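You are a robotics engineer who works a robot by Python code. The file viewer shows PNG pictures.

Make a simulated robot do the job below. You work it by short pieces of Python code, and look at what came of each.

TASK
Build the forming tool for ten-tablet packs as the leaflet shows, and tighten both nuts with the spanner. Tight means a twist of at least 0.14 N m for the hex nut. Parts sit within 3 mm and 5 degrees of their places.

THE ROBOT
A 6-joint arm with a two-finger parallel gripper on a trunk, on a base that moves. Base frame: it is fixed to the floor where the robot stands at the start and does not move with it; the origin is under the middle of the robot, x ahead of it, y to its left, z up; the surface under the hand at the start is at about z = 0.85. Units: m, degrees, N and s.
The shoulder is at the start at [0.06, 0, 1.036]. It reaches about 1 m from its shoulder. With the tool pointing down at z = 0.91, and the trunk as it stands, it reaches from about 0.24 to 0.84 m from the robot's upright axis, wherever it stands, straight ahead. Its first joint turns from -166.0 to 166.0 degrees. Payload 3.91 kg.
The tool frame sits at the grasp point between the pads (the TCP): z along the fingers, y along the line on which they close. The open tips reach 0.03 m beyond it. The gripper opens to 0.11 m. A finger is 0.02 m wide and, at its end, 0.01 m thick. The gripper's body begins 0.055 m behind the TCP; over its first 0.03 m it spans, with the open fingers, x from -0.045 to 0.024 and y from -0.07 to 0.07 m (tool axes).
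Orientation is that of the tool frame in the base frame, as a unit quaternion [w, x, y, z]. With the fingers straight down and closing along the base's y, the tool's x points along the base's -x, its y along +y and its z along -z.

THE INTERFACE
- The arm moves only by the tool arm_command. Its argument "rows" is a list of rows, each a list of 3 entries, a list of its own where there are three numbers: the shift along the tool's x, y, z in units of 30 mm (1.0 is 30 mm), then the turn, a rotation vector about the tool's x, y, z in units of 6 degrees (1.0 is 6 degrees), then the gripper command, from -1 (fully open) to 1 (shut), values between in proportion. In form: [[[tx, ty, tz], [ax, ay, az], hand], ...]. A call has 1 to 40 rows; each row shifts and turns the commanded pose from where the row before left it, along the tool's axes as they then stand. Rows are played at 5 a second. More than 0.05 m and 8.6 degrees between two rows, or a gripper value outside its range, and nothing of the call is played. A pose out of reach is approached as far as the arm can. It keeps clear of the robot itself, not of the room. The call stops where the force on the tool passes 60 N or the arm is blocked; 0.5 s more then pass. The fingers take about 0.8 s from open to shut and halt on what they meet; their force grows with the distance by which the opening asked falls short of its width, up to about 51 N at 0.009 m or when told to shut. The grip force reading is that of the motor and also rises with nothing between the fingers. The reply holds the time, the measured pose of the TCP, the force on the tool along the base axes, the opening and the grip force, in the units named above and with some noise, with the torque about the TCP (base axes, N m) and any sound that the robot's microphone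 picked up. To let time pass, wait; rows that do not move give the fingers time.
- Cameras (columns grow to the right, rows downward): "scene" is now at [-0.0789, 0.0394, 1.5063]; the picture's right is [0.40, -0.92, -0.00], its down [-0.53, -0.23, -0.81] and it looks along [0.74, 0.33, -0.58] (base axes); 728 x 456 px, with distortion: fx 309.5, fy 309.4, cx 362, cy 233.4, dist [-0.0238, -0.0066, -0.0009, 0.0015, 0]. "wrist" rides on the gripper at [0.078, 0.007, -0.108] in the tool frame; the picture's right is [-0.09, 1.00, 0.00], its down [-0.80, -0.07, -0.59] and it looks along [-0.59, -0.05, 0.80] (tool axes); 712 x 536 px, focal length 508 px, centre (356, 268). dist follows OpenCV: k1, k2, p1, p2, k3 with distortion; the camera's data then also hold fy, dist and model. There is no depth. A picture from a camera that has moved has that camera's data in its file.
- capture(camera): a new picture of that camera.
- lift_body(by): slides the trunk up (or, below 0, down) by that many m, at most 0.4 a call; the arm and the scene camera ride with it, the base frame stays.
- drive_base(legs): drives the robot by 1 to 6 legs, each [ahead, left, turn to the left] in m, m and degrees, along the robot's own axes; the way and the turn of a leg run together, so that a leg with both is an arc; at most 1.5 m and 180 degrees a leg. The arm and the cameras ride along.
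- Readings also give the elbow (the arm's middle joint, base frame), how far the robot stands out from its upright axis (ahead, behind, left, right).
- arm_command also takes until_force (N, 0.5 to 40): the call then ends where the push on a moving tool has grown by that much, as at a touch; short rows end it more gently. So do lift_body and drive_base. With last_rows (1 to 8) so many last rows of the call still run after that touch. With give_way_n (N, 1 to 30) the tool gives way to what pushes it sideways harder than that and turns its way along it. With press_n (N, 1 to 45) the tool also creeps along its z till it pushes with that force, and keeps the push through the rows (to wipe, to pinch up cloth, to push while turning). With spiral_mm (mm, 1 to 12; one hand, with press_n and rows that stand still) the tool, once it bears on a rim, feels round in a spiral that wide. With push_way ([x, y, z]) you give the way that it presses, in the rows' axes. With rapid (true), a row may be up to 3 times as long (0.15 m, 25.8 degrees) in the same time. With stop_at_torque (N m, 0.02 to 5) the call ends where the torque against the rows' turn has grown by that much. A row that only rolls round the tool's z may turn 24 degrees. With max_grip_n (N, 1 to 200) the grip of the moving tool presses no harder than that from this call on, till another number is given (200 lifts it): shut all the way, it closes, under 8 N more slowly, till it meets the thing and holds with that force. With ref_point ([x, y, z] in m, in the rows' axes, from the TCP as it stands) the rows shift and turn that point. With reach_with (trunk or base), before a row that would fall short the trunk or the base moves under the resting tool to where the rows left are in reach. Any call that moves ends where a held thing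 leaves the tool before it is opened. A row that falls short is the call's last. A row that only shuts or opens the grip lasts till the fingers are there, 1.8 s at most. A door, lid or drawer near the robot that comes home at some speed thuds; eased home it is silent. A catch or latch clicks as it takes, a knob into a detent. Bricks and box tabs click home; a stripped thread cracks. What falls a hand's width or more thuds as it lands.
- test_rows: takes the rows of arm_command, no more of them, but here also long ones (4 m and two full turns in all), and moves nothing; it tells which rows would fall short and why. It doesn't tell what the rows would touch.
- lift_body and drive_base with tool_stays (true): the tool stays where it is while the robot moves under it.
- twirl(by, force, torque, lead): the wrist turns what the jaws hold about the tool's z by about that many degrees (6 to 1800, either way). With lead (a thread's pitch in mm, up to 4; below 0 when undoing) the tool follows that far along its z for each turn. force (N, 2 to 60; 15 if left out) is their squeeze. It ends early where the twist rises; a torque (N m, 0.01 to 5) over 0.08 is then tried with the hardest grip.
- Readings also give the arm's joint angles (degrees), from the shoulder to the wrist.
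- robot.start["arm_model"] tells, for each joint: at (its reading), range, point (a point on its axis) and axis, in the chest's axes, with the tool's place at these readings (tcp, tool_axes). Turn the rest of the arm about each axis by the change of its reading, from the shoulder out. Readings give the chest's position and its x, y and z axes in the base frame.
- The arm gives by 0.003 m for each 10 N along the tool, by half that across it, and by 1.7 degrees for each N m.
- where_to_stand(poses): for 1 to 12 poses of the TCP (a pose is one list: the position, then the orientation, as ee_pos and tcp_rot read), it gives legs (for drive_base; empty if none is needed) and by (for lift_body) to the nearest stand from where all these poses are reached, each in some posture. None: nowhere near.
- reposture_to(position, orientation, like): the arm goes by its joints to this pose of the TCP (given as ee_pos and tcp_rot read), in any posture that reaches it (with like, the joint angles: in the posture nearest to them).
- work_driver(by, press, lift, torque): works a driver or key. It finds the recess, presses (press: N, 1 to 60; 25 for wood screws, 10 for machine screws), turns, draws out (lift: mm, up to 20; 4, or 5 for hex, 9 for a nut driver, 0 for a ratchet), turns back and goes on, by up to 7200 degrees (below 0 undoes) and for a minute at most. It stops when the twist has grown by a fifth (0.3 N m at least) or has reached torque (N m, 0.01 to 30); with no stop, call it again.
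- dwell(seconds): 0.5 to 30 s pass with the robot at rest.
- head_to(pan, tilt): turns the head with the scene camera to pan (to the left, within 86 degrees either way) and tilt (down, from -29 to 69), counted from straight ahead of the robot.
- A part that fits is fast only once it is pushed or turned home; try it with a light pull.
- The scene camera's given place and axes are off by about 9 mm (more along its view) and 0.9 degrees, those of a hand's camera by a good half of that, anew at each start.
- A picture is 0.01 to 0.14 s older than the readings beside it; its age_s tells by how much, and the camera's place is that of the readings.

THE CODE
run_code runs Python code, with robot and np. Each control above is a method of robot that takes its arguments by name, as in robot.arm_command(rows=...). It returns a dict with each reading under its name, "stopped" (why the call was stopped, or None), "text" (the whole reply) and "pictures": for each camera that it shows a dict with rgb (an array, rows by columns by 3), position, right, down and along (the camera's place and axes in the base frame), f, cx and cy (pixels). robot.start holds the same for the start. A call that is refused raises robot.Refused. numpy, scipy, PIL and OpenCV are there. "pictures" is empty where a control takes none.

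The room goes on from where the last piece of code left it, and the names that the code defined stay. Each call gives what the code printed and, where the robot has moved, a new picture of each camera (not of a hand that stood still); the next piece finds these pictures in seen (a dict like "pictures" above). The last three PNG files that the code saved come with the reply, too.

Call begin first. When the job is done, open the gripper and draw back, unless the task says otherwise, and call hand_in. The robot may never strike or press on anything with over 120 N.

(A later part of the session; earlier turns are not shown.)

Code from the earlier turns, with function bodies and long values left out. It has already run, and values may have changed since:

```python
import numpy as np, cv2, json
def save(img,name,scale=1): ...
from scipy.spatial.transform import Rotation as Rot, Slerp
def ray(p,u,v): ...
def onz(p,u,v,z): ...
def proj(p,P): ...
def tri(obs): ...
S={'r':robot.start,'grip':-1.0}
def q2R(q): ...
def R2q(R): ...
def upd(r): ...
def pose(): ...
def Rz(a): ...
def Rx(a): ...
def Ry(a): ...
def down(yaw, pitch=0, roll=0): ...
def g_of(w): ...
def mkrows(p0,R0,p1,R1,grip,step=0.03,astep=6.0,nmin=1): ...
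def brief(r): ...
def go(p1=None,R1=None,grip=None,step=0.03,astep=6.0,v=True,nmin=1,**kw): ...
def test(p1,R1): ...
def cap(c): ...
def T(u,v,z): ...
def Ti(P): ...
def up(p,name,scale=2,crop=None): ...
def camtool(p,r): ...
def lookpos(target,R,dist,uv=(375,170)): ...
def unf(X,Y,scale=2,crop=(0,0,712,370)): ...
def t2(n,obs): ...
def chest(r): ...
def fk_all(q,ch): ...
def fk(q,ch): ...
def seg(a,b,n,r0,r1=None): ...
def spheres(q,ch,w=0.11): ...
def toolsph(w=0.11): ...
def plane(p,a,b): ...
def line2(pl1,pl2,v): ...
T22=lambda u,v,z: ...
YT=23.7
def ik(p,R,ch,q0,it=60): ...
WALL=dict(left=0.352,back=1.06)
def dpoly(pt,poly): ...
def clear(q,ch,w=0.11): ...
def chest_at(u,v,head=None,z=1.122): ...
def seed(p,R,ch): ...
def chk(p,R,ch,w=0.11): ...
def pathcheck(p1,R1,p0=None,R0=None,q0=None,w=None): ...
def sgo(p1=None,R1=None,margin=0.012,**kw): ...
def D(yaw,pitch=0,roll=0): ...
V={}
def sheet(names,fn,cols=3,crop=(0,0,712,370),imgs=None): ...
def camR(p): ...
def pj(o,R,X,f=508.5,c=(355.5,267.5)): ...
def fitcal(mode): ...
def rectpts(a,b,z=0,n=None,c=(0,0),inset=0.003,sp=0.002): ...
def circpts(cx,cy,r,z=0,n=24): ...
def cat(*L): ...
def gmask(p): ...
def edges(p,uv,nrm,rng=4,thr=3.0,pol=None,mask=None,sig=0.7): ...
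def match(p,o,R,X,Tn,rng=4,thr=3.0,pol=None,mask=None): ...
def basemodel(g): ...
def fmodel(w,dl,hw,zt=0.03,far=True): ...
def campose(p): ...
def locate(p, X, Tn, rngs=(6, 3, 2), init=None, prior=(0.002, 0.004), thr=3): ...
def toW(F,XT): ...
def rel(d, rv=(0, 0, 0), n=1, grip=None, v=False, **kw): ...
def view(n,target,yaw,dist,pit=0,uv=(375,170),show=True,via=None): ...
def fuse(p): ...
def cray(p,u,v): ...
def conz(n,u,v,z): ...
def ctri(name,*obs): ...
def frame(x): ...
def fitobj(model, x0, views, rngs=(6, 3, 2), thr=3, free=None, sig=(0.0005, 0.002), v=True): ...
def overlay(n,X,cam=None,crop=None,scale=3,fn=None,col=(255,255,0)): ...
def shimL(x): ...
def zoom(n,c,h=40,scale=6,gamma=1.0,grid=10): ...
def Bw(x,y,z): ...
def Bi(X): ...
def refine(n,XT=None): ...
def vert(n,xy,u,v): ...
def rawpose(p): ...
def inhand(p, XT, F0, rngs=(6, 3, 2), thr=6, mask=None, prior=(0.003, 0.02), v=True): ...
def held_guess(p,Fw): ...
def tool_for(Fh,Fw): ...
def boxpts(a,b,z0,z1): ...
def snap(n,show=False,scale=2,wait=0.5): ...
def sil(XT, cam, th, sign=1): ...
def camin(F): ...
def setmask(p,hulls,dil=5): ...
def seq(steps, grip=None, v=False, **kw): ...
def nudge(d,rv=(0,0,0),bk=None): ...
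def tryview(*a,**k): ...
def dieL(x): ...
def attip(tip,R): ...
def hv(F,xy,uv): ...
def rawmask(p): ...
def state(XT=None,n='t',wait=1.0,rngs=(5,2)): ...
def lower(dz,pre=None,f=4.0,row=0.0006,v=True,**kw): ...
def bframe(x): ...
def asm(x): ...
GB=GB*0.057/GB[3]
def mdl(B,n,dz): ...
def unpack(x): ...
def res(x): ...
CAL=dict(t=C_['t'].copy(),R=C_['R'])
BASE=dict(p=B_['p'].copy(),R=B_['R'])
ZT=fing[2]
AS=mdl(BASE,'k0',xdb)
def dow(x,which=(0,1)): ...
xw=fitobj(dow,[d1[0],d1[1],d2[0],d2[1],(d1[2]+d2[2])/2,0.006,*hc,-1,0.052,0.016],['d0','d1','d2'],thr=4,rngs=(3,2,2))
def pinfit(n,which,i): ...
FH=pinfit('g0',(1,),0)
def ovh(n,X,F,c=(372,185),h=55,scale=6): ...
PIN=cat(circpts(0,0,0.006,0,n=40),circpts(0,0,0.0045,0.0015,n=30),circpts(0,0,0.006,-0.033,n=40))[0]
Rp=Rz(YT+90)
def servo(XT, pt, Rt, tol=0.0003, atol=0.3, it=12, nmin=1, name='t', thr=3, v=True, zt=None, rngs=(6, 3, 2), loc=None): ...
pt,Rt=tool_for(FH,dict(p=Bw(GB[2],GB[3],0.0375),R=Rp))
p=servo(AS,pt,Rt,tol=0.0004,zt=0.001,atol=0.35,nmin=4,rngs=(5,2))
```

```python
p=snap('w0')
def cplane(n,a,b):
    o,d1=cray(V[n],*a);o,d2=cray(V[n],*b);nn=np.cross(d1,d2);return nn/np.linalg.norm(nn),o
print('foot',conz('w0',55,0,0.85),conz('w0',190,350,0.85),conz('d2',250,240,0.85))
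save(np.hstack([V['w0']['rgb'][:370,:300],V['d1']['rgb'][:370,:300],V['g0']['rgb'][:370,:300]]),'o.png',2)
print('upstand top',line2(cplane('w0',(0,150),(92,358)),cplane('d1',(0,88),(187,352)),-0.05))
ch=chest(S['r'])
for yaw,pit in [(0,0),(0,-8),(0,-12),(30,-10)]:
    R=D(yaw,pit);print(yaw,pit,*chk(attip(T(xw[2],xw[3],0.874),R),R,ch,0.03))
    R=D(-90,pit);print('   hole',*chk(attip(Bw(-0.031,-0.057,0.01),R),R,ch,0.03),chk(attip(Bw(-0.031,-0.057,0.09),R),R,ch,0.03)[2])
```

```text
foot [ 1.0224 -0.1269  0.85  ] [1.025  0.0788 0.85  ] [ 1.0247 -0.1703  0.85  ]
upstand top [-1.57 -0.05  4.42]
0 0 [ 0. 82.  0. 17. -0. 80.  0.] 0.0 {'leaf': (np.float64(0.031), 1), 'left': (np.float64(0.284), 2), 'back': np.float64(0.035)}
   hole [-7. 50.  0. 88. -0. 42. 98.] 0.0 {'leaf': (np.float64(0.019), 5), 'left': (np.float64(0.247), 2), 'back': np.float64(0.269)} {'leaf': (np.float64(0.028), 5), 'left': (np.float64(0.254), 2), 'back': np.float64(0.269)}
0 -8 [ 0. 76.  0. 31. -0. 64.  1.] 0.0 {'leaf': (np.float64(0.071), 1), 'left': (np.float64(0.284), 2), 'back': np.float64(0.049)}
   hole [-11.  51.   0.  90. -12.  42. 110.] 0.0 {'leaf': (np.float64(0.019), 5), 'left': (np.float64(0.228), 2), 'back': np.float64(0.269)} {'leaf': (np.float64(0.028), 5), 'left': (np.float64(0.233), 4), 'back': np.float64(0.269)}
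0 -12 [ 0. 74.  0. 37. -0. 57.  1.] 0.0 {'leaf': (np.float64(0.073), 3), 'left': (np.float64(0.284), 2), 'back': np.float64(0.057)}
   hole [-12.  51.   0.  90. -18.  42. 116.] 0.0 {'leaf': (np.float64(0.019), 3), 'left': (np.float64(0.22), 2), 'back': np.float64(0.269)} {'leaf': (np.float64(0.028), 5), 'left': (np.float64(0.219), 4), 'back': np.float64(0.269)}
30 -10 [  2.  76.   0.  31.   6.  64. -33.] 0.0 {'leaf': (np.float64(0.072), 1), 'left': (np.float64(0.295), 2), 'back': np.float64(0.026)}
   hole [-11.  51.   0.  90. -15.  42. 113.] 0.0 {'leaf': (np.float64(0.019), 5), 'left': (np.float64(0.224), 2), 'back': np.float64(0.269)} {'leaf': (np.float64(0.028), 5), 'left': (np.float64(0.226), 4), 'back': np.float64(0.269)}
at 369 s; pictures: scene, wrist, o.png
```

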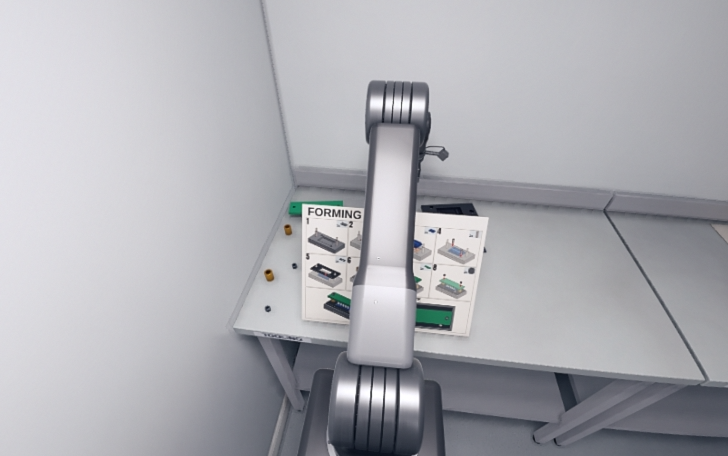

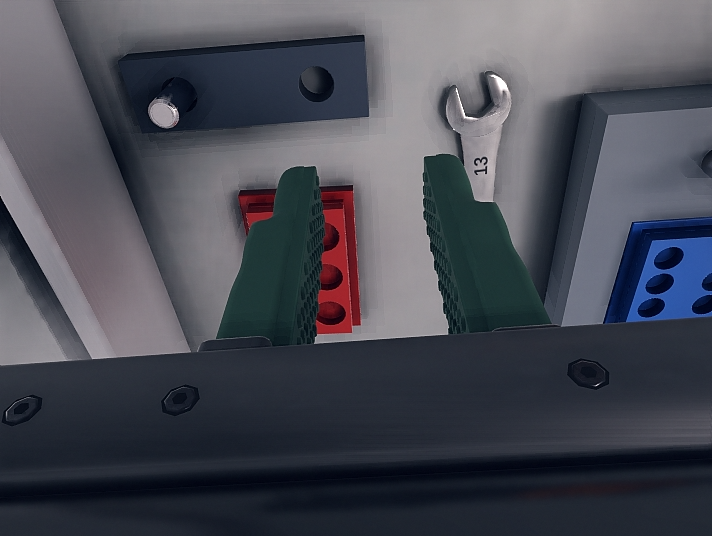

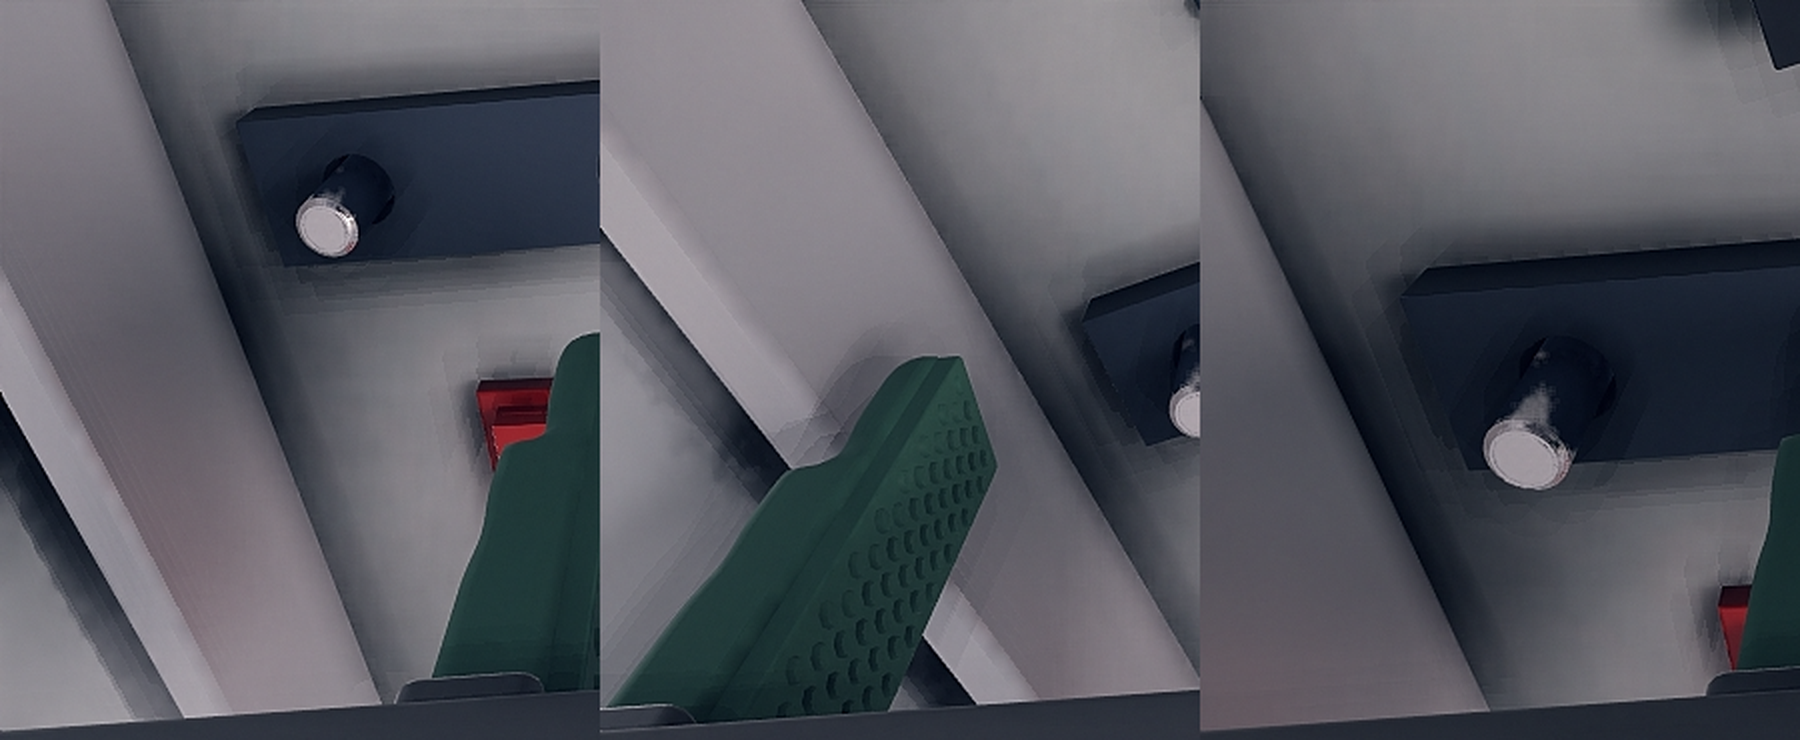

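```python
WALL['back']=1.045
Rg=D(0,-8)
sgo(T(0.90,-0.085,0.98),Rg,v=False,astep=8)
sgo(attip(T(xw[2],xw[3],0.905),Rg),Rg)
DW=dow(xw,(1,))
p=servo(DW,attip(T(xw[2],xw[3],xw[4]+0.008),Rg),Rg,tol=0.0006,thr=4,atol=0.35,nmin=2,rngs=(5,2))
overlay('t',DW[0],crop=(250,0,500,300),scale=4,fn='o.png')
```

```text
t 373.0 pos [0.9249, 0.3137, 0.9369] q [0.069, -0.203, 0.977, 0.013] F [-0.4, 0.1, 0.2] M [0.0, -0.01, -0.01] open 0.0295 gf 0.1 stop None
  err mm [  1.89  -2.57 -13.26] deg [0.15 0.21 0.21] med 0.13 n 96
  err mm [-0.84  0.09  1.44] deg [0.13 0.21 0.24] med 0.13 n 92
  err mm [-1.09  0.27  0.51] deg [0.15 0.17 0.21] med 0.16 n 92
  err mm [-1.14  0.63  0.34] deg [0.17 0.14 0.24] med 0.14 n 90
  err mm [-0.69  0.35  0.43] deg [0.15 0.14 0.24] med 0.14 n 94
  err mm [-0.65  0.28 -0.2 ] deg [0.13 0.17 0.21] med 0.15 n 96
  err mm [ 0.18  0.76 -0.29] deg [0.15 0.14 0.27] med 0.11 n 88
  err mm [ 0.43 -0.06 -0.67] deg [0.12 0.13 0.23] med 0.08 n 94
at 381 s; pictures: scene, wrist, o.png
```

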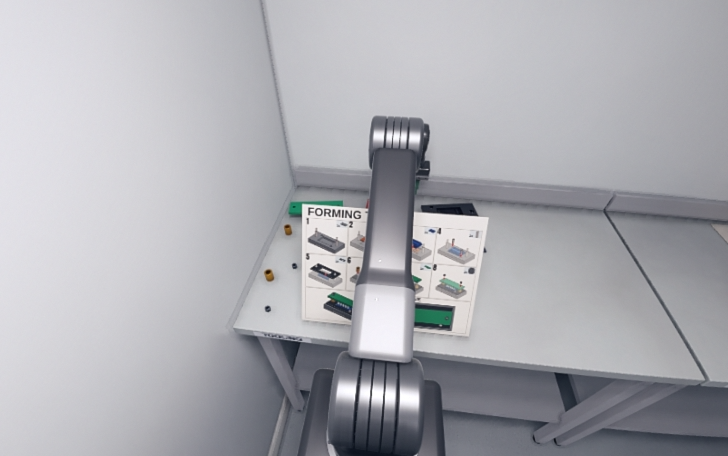

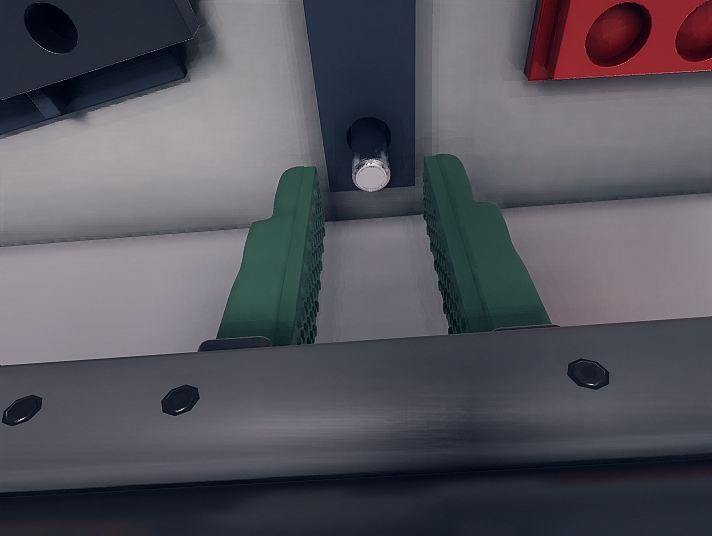

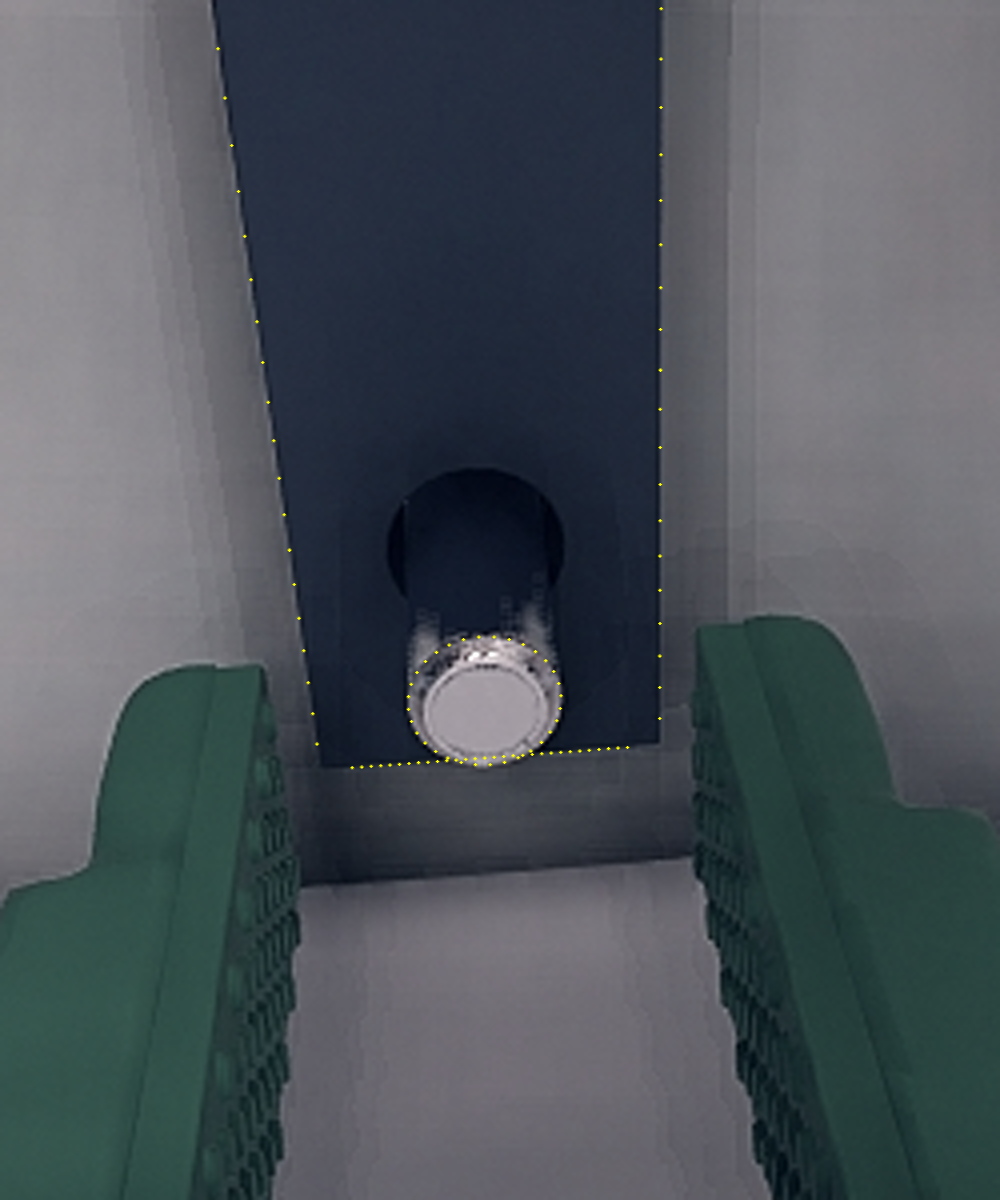

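```python
p=servo(DW,attip(T(xw[2]+0.0008,xw[3],0.8735),Rg),Rg,tol=0.0006,zt=0.001,thr=4,atol=0.35,nmin=1,rngs=(5,2))
pre=p
r=rel([0,0,0],grip=1,max_grip_n=30,n=1,v=True)
p=snap('g0');brief(S['r'])
rel([0,0,0.03],n=6,v=True)
p=snap('g1',wait=1.0);print(S['r']['mean force'])
FH=held_guess(pre,dict(p=T(xw[2],xw[3],xw[4]),R=Rz(YT)));FH['p'][1]=0;print(FH)
PIN=cat(circpts(0,0,0.006,0,n=40),circpts(0,0,0.0048,0.0012,n=30),circpts(0,0,0.006,-0.0332,n=40))[0]
sheet(None,'o.png',3,imgs=[ovh(n,PIN,FH,scale=5) for n in ('t','g0','g1')])
```

```text
err mm [  1.2   -0.04 -19.49] deg [0.11 0.13 0.21] med 0.09 n 94
  err mm [-0.48  0.14  0.84] deg [0.1  0.21 0.22] med 0.14 n 76
t 385.3 pos [0.9289, 0.3131, 0.9029] q [0.068, -0.203, 0.977, 0.013] F [0.8, 0.7, 0.1] M [0.02, 0.0, -0.01] open 0.0104 gf 27.1 stop None
t 385.8 pos [0.9289, 0.3131, 0.9029] q [0.068, -0.203, 0.977, 0.013] F [0.4, 0.7, 0.2] M [-0.01, -0.02, 0.02] open 0.0104 gf 27.4 stop None
t 387.4 pos [0.9298, 0.3137, 0.9333] q [0.068, -0.203, 0.977, 0.013] F [0.7, -0.4, -0.2] M [-0.02, -0.01, 0.02] open 0.0104 gf 27.4 stop None
[0.06, 0.0, -0.29]
{'p': array([-0.0003,  0.    ,  0.0183]), 'R': array([[-0.9897,  0.0035, -0.1429],
       [ 0.0038,  1.    , -0.0017],
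       [ 0.1428, -0.0022, -0.9897]])}
at 388 s; pictures: scene, wrist, o.png
```

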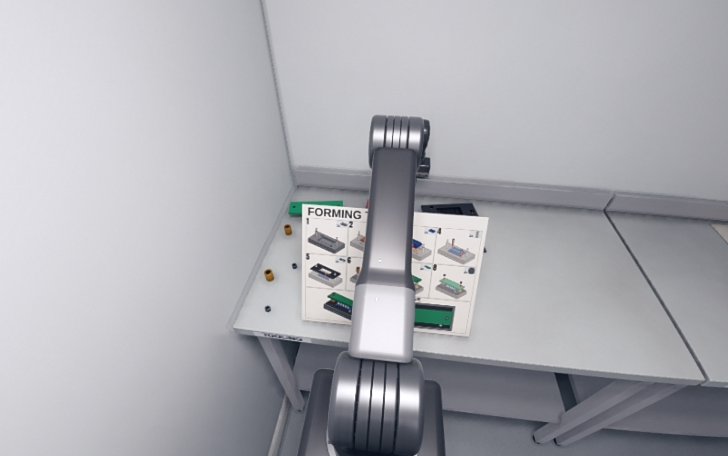

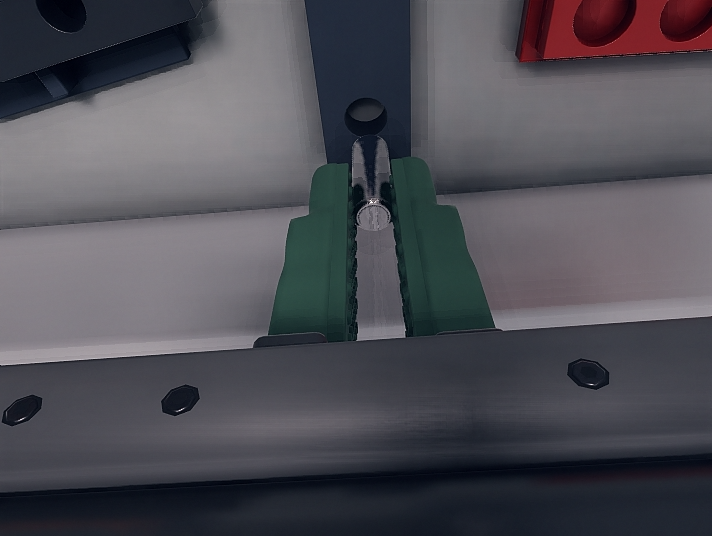

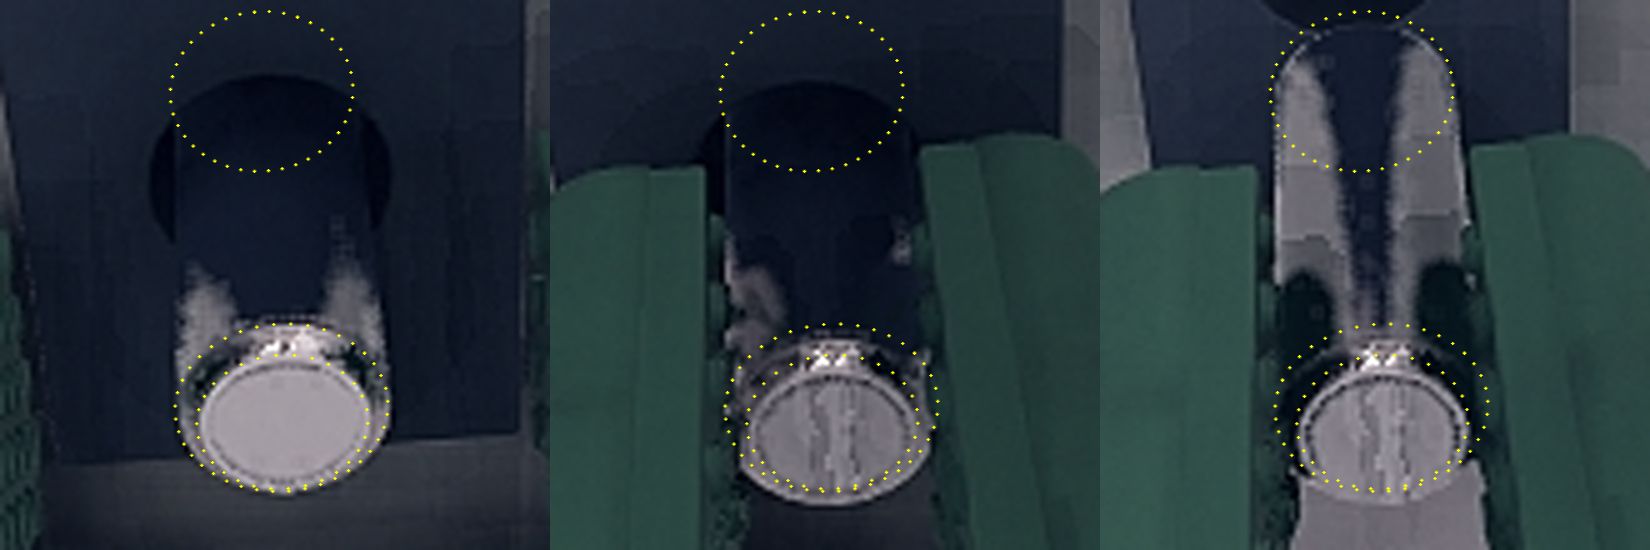

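```python
FH['p'][0]-=0.00075
HELD=[boxpts(0.0065,0.0065,-0.035,0.002)@FH['R'].T+FH['p']]
p0_,_=pose();sgo(p0_+T(-0.02,0,0.075),v=False)
Rp=Rz(YT-90)
pt,Rt=tool_for(FH,dict(p=T(0.80,-0.03,0.99),R=Rp));sgo(pt,Rt,v=False)
pt,Rt=tool_for(FH,dict(p=Bw(-GB[2],-GB[3],0.10),R=Rp));sgo(pt,Rt,v=False)
pt,Rt=tool_for(FH,dict(p=Bw(-GB[2],-GB[3],0.047),R=Rp));sgo(pt,Rt,step=0.015)
pt,Rt=tool_for(FH,dict(p=Bw(-GB[2],-GB[3],0.0375),R=Rp))
p=servo(AS,pt,Rt,tol=0.0004,zt=0.001,atol=0.35,nmin=4,rngs=(5,2))
save(ovh('t',PIN,FH),'o.png')
if p['ok']:
    r=lower(0.022,f=5)
    e=state(AS)
```

```text
t 395.1 pos [0.6633, 0.268, 0.9441] q [0.057, 0.547, 0.834, -0.041] F [0.8, 0.4, -0.4] M [-0.05, 0.05, 0.01] open 0.0104 gf 27.0 stop None
  err mm [ 2.21  0.77 -9.05] deg [-0.29 -0.15 -0.14] med 0.12 n 136
  err mm [-0.36 -0.71 -0.95] deg [-0.31 -0.11 -0.16] med 0.17 n 121
  err mm [-0.39  0.15 -0.18] deg [-0.29 -0.14 -0.16] med 0.15 n 122
  err mm [-0.17 -0.1  -0.66] deg [-0.28 -0.14 -0.16] med 0.15 n 122
  err mm [-0.2  -0.09 -0.7 ] deg [-0.29 -0.14 -0.16] med 0.13 n 121
t 406.0 pos [0.664, 0.2698, 0.9214] q [0.057, 0.546, 0.835, -0.04] F [0.8, -0.7, -0.9] M [-0.02, -0.03, 0.02] open 0.0104 gf 26.4 stop stopped in row 28: the force on the tool changed by as much as was asked; the commanded pose now lies on the row's line, as far along as the tool got
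part at mm [-30.95 -56.56  23.12] tilt [ 0.12 -0.26] yaw -89.15 F [-0.  -0.5 -0.5] med 0.16 129
at 407 s; pictures: scene, wrist, o.png
```

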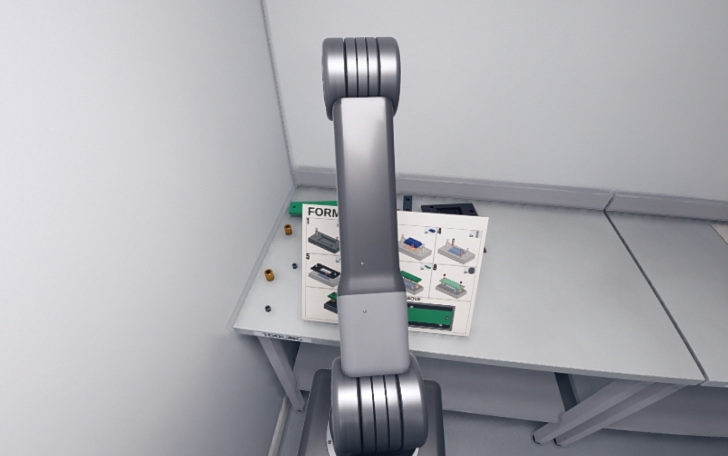

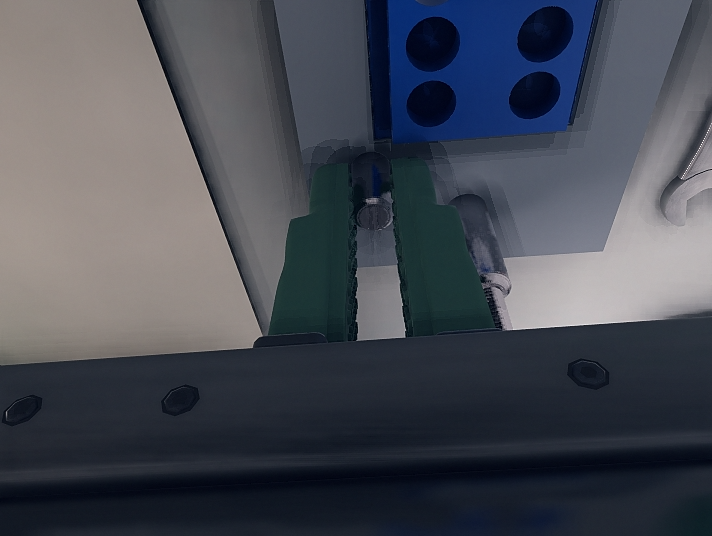

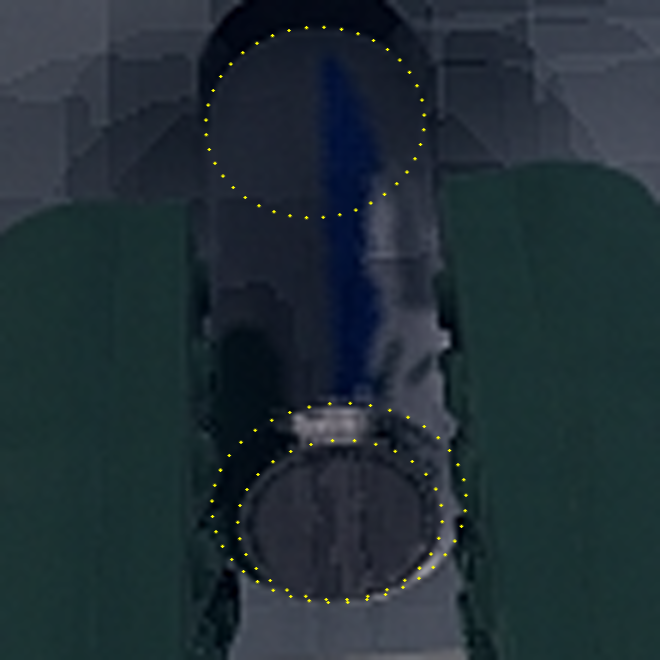

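```python
r=lower(0.005,pre=BASE['R']@[0,-0.0001,0.0],f=9,row=0.0005)
e=state(AS)
r=rel([0,0,0],grip=g_of(0.018),v=True,max_grip_n=200);HELD=[]
rel([0,0,0.08],n=5,v=True)
sgo(Bw(0.02,0,0.13),D(-90),grip=-1,v=False)
view('k3',(0.749,0.032,0.885),-100,0.27,show=False)
view('k2',(0.749,0.032,0.885),-20,0.27,pit=10,show=False)
sgo(Bw(0.02,0,0.14),D(30),v=False)
view('k0',(0.749,0.032,0.885),100,0.27,show=False)
for n in ('k0','k2','k3'): refine(n,AS)
xp=fitobj(lambda x:toW(BASE,cat(circpts(x[0],x[1],0.006,x[2],n=32),circpts(x[3],x[4],0.006,x[5],n=32))),[0.031,0.057,0.0225,-0.031,-0.057,0.0225],['k0','k2','k3'],sig=(0.00005,0.0002),rngs=(3,2))
sheet(['k0','k2','k3'],'sheet.png',2)
```

```text
t 409.9 pos [0.6639, 0.2698, 0.9214] q [0.057, 0.546, 0.835, -0.04] F [0.7, -0.8, -1.0] M [-0.01, -0.03, 0.01] open 0.0104 gf 26.8 stop stopped in row 12: the force on the tool changed by as much as was asked; the commanded pose now lies on the row's line, as far along as the tool got
part at mm [-31.03 -56.55  23.11] tilt [ 0.11 -0.27] yaw -89.15 F [ 0.4 -0.3 -0.4] med 0.15 128
t 411.6 pos [0.6644, 0.2692, 0.9207] q [0.057, 0.546, 0.835, -0.04] F [-0.2, 0.6, 0.0] M [0.0, 0.0, -0.03] open 0.0176 gf 0.1 stop None
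t 413.6 pos [0.6631, 0.2698, 0.9988] q [0.057, 0.546, 0.835, -0.04] F [0.1, -0.2, 0.0] M [-0.02, -0.03, -0.03] open 0.0176 gf 0.1 stop None
k3 [0.7504 0.0706 1.0169] [-16.6, 44.4, 0.0, 77.7, -0.3, 58.1, 117.7]
k2 [0.7315 0.033  1.0261] [-10.8, 44.5, 0.0, 75.1, 5.7, 68.9, 29.1]
k0 [ 0.7623 -0.0041  1.0181] [-8.4, 44.5, 0.0, 77.2, 0.2, 58.0, -91.0]
fit [ 0.0311  0.0567  0.0228 -0.0312 -0.0567  0.0228] med 0.148 n [54, 56, 57] shift mm [[0.0, -0.0, -0.0], [0.0, -0.0, 0.0], [-0.0, 0.0, -0.0]]
at 424 s; pictures: scene, wrist, sheet.png
```

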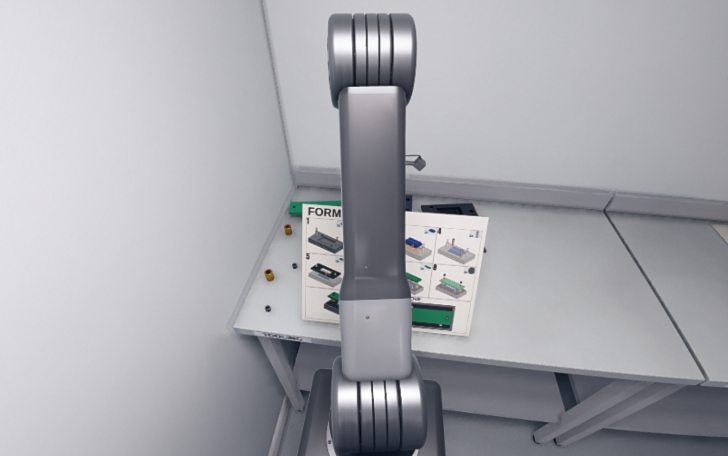

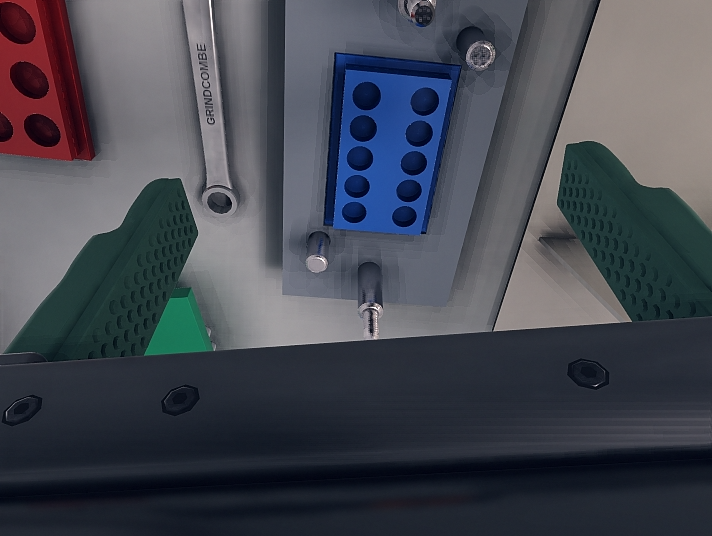

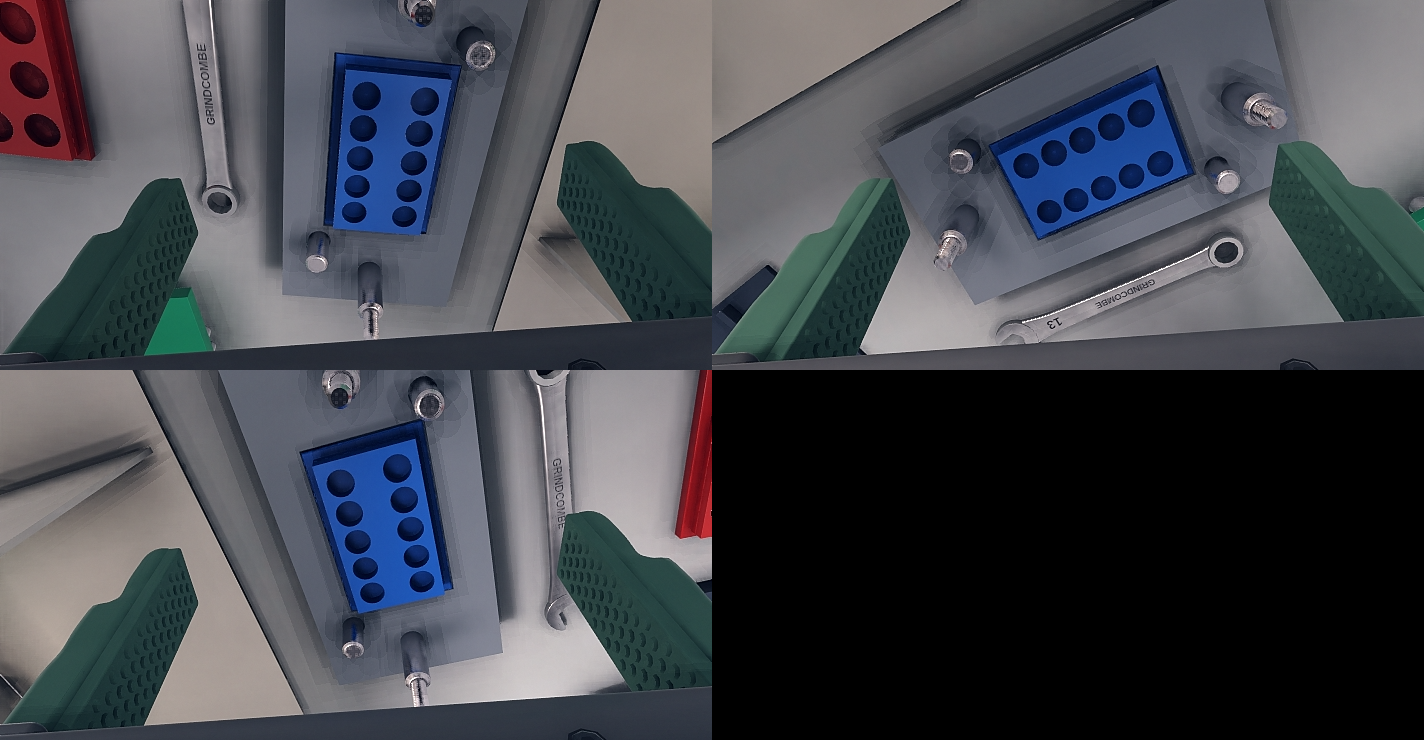

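```python
sgo(T(0.82,-0.12,1.03),D(60),v=False)
view('s5',(0.908,-0.23,0.875),102,0.30,show=False)
view('s2',(0.908,-0.23,0.875),12,0.29,show=False)
view('s1',(0.908,-0.23,0.875),-78,0.30,show=False)
def frmL(x): return cat(rectpts(x[0],x[1],n=30),rectpts(x[2],x[3],n=20),circpts(0,-x[4],x[5]),circpts(0,x[4],x[5]),circpts(-x[6],-x[7],x[8]),circpts(x[6],x[7],x[8]))
x0=[0.910,-0.2305,0.876,10.3,0.044,0.092,0.025,0.043,0.076,0.0075,0.031,0.057,0.0068]
sheet(None,'o.png',2,imgs=[overlay(n,toW(frame(x0),frmL(x0[4:]))[0],crop=(150,0,600,340),scale=2) for n in ('s1','s2','s5')])
```

```text
s5 [ 0.9256 -0.2786  1.0363] [15.0, 71.9, 0.0, 18.4, -0.2, 89.6, -115.9]
s2 [ 0.8621 -0.2456  1.0246] [13.8, 60.0, 0.0, 44.9, -0.1, 74.9, -25.3]
s1 [ 0.889  -0.1816  1.0354] [8.1, 60.6, 0.0, 42.0, 0.0, 77.3, 70.7]
at 436 s; pictures: scene, wrist, o.png
```

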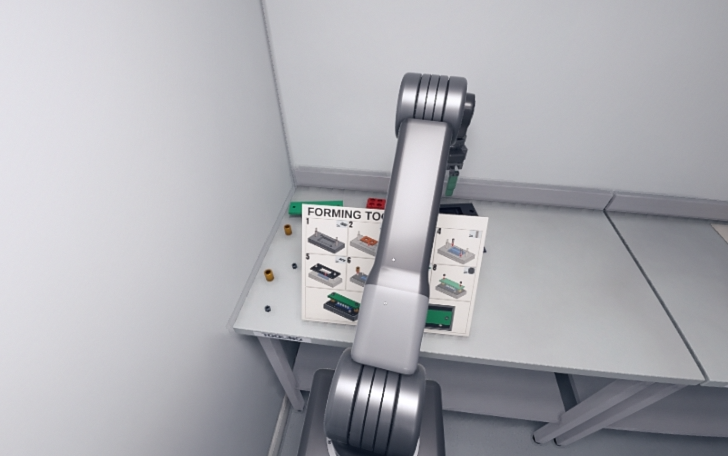

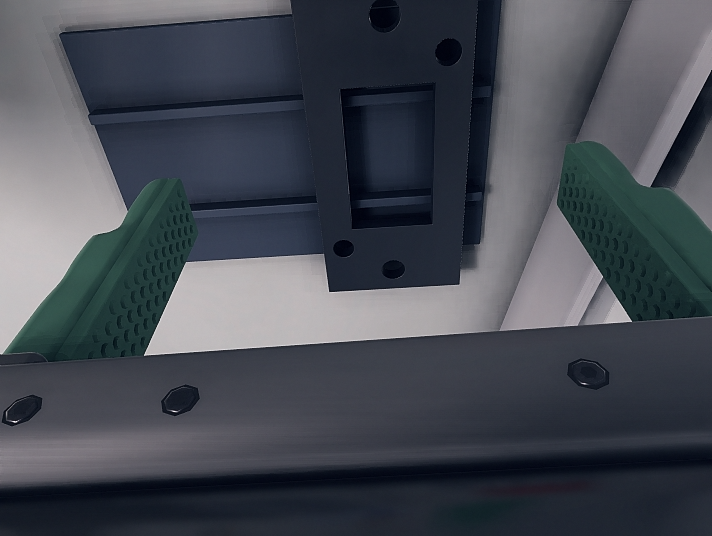

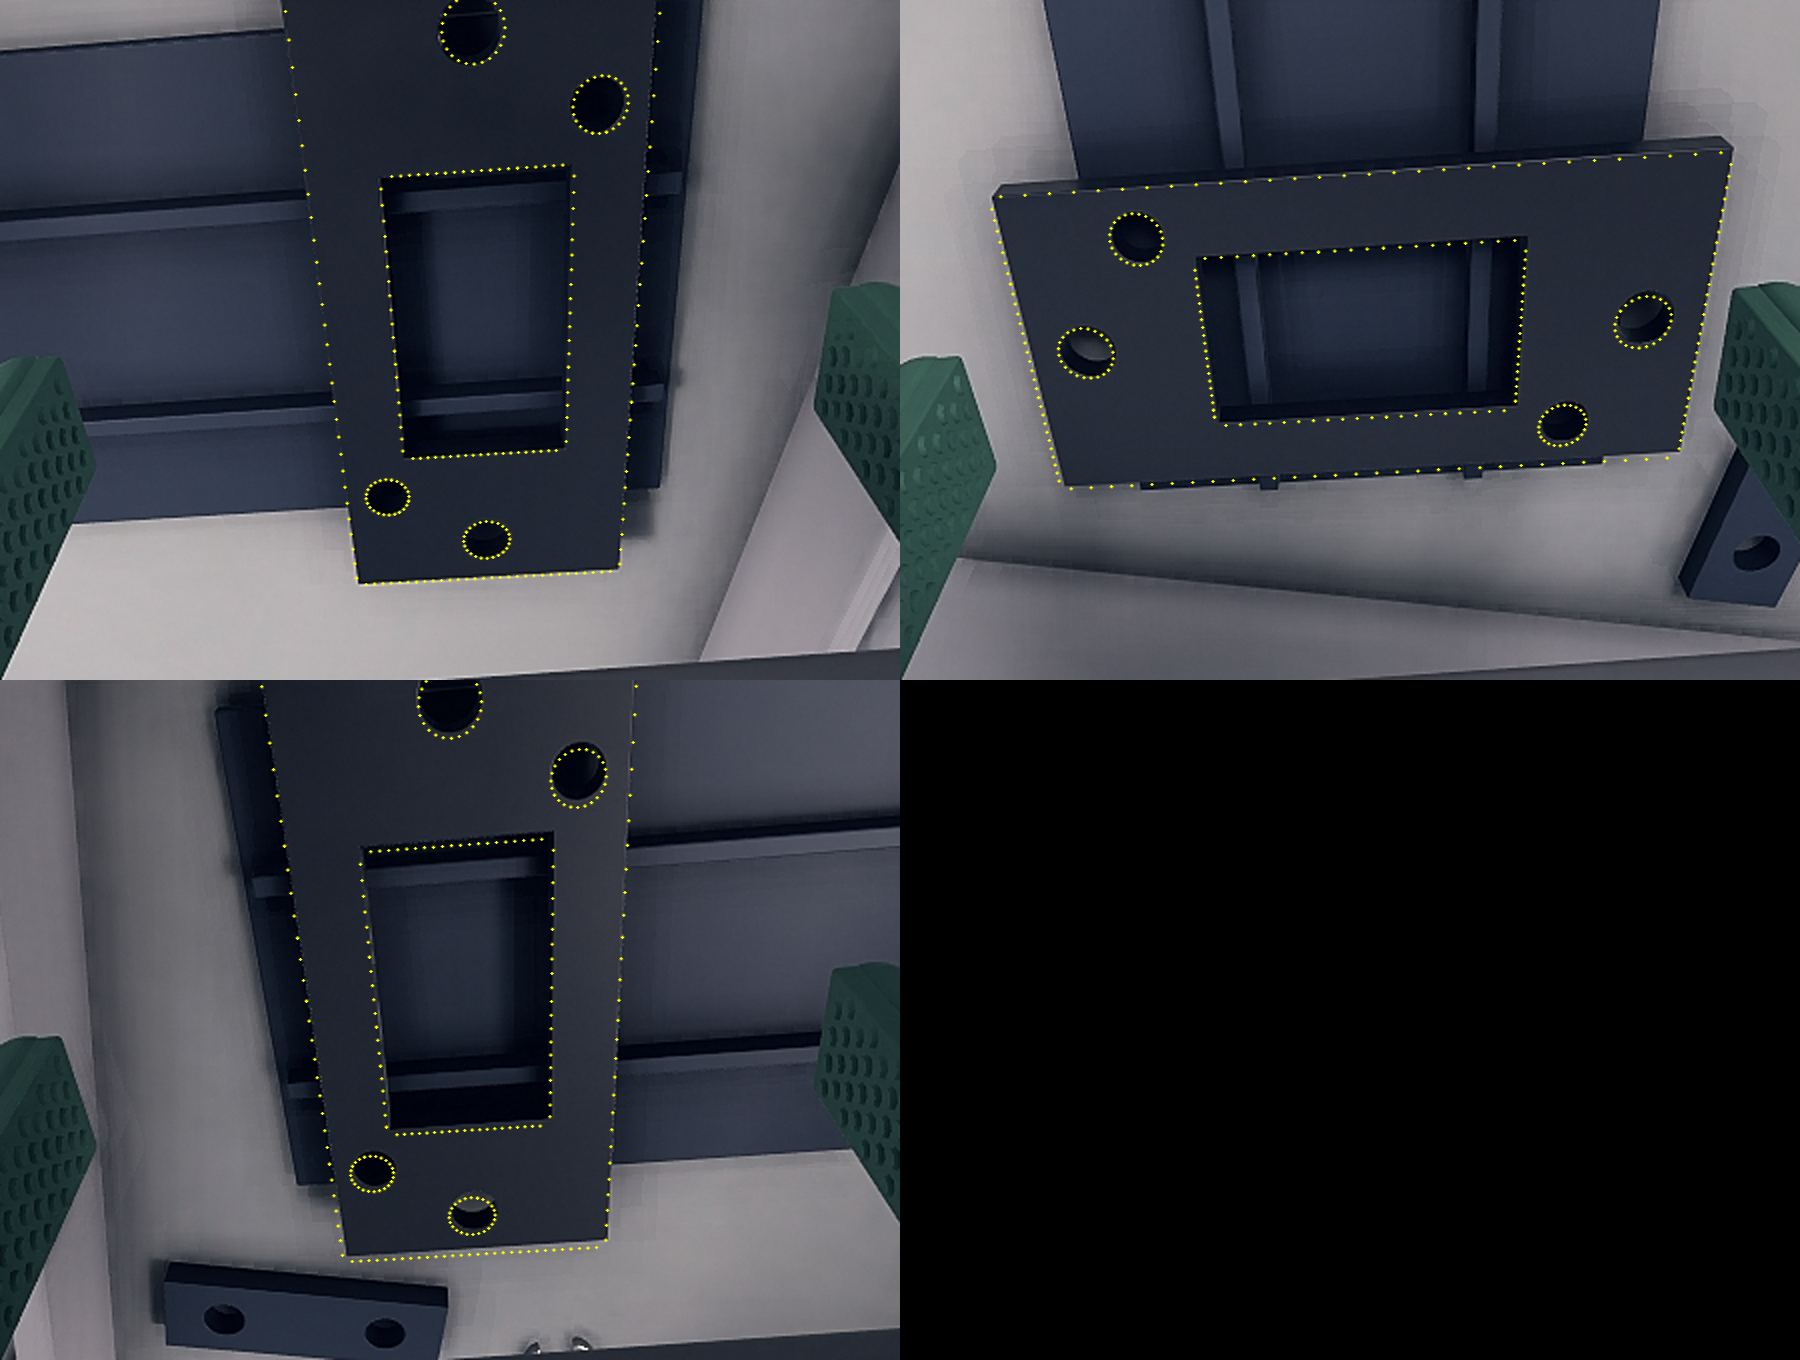

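```python
xr=fitobj(lambda x:toW(frame(x),frmL(x[4:])),[0.9095,-0.2312,0.8752,*x0[3:]],['s1','s2','s5'],rngs=(4,2,2),thr=3,free=[0,1,2,3,4,5,6,7,9,12]);print(xr*1000)
FRM=toW(frame(xr),frmL(xr[4:]))
Rg=D(xr[3]-90)
r=rel([0,0,0],grip=g_of(0.104),n=1)
sgo(T(xr[0],xr[1],0.93),Rg)
p=servo(FRM,T(xr[0],xr[1],xr[2]+ZT+0.008),Rg,tol=0.0007,thr=3,atol=0.35,nmin=1,rngs=(6,3,2))
overlay('t',FRM[0],crop=(100,0,620,370),scale=3,fn='o.png')
```

```text
fit [ 0.9095 -0.2308  0.875  10.6312  0.0439  0.0919  0.0247  0.0429  0.076   0.0075  0.031   0.057   0.0066] med 0.183 n [243, 295, 251] shift mm [[-0.4, -0.0, 0.2], [0.4, -0.5, -0.2], [0.0, 0.7, 0.0]]
[  909.4611  -230.7524   874.9985 10631.2092    43.936     91.8869    24.6944    42.9092    76.         7.5369    31.        57.         6.5666]
t 438.1 pos [0.9261, 0.157, 0.9337] q [0.002, 0.465, 0.885, 0.0] F [0.8, -0.2, 0.1] M [0.01, 0.02, -0.01] open 0.1036 gf 0.0 stop None
  err mm [ -1.54  -3.48 -19.2 ] deg [ 0.5   0.22 -0.37] med 0.29 n 166
  err mm [-0.29  0.19  1.19] deg [0.1  0.12 0.17] med 0.31 n 135
at 440 s; pictures: scene, wrist, o.png
```

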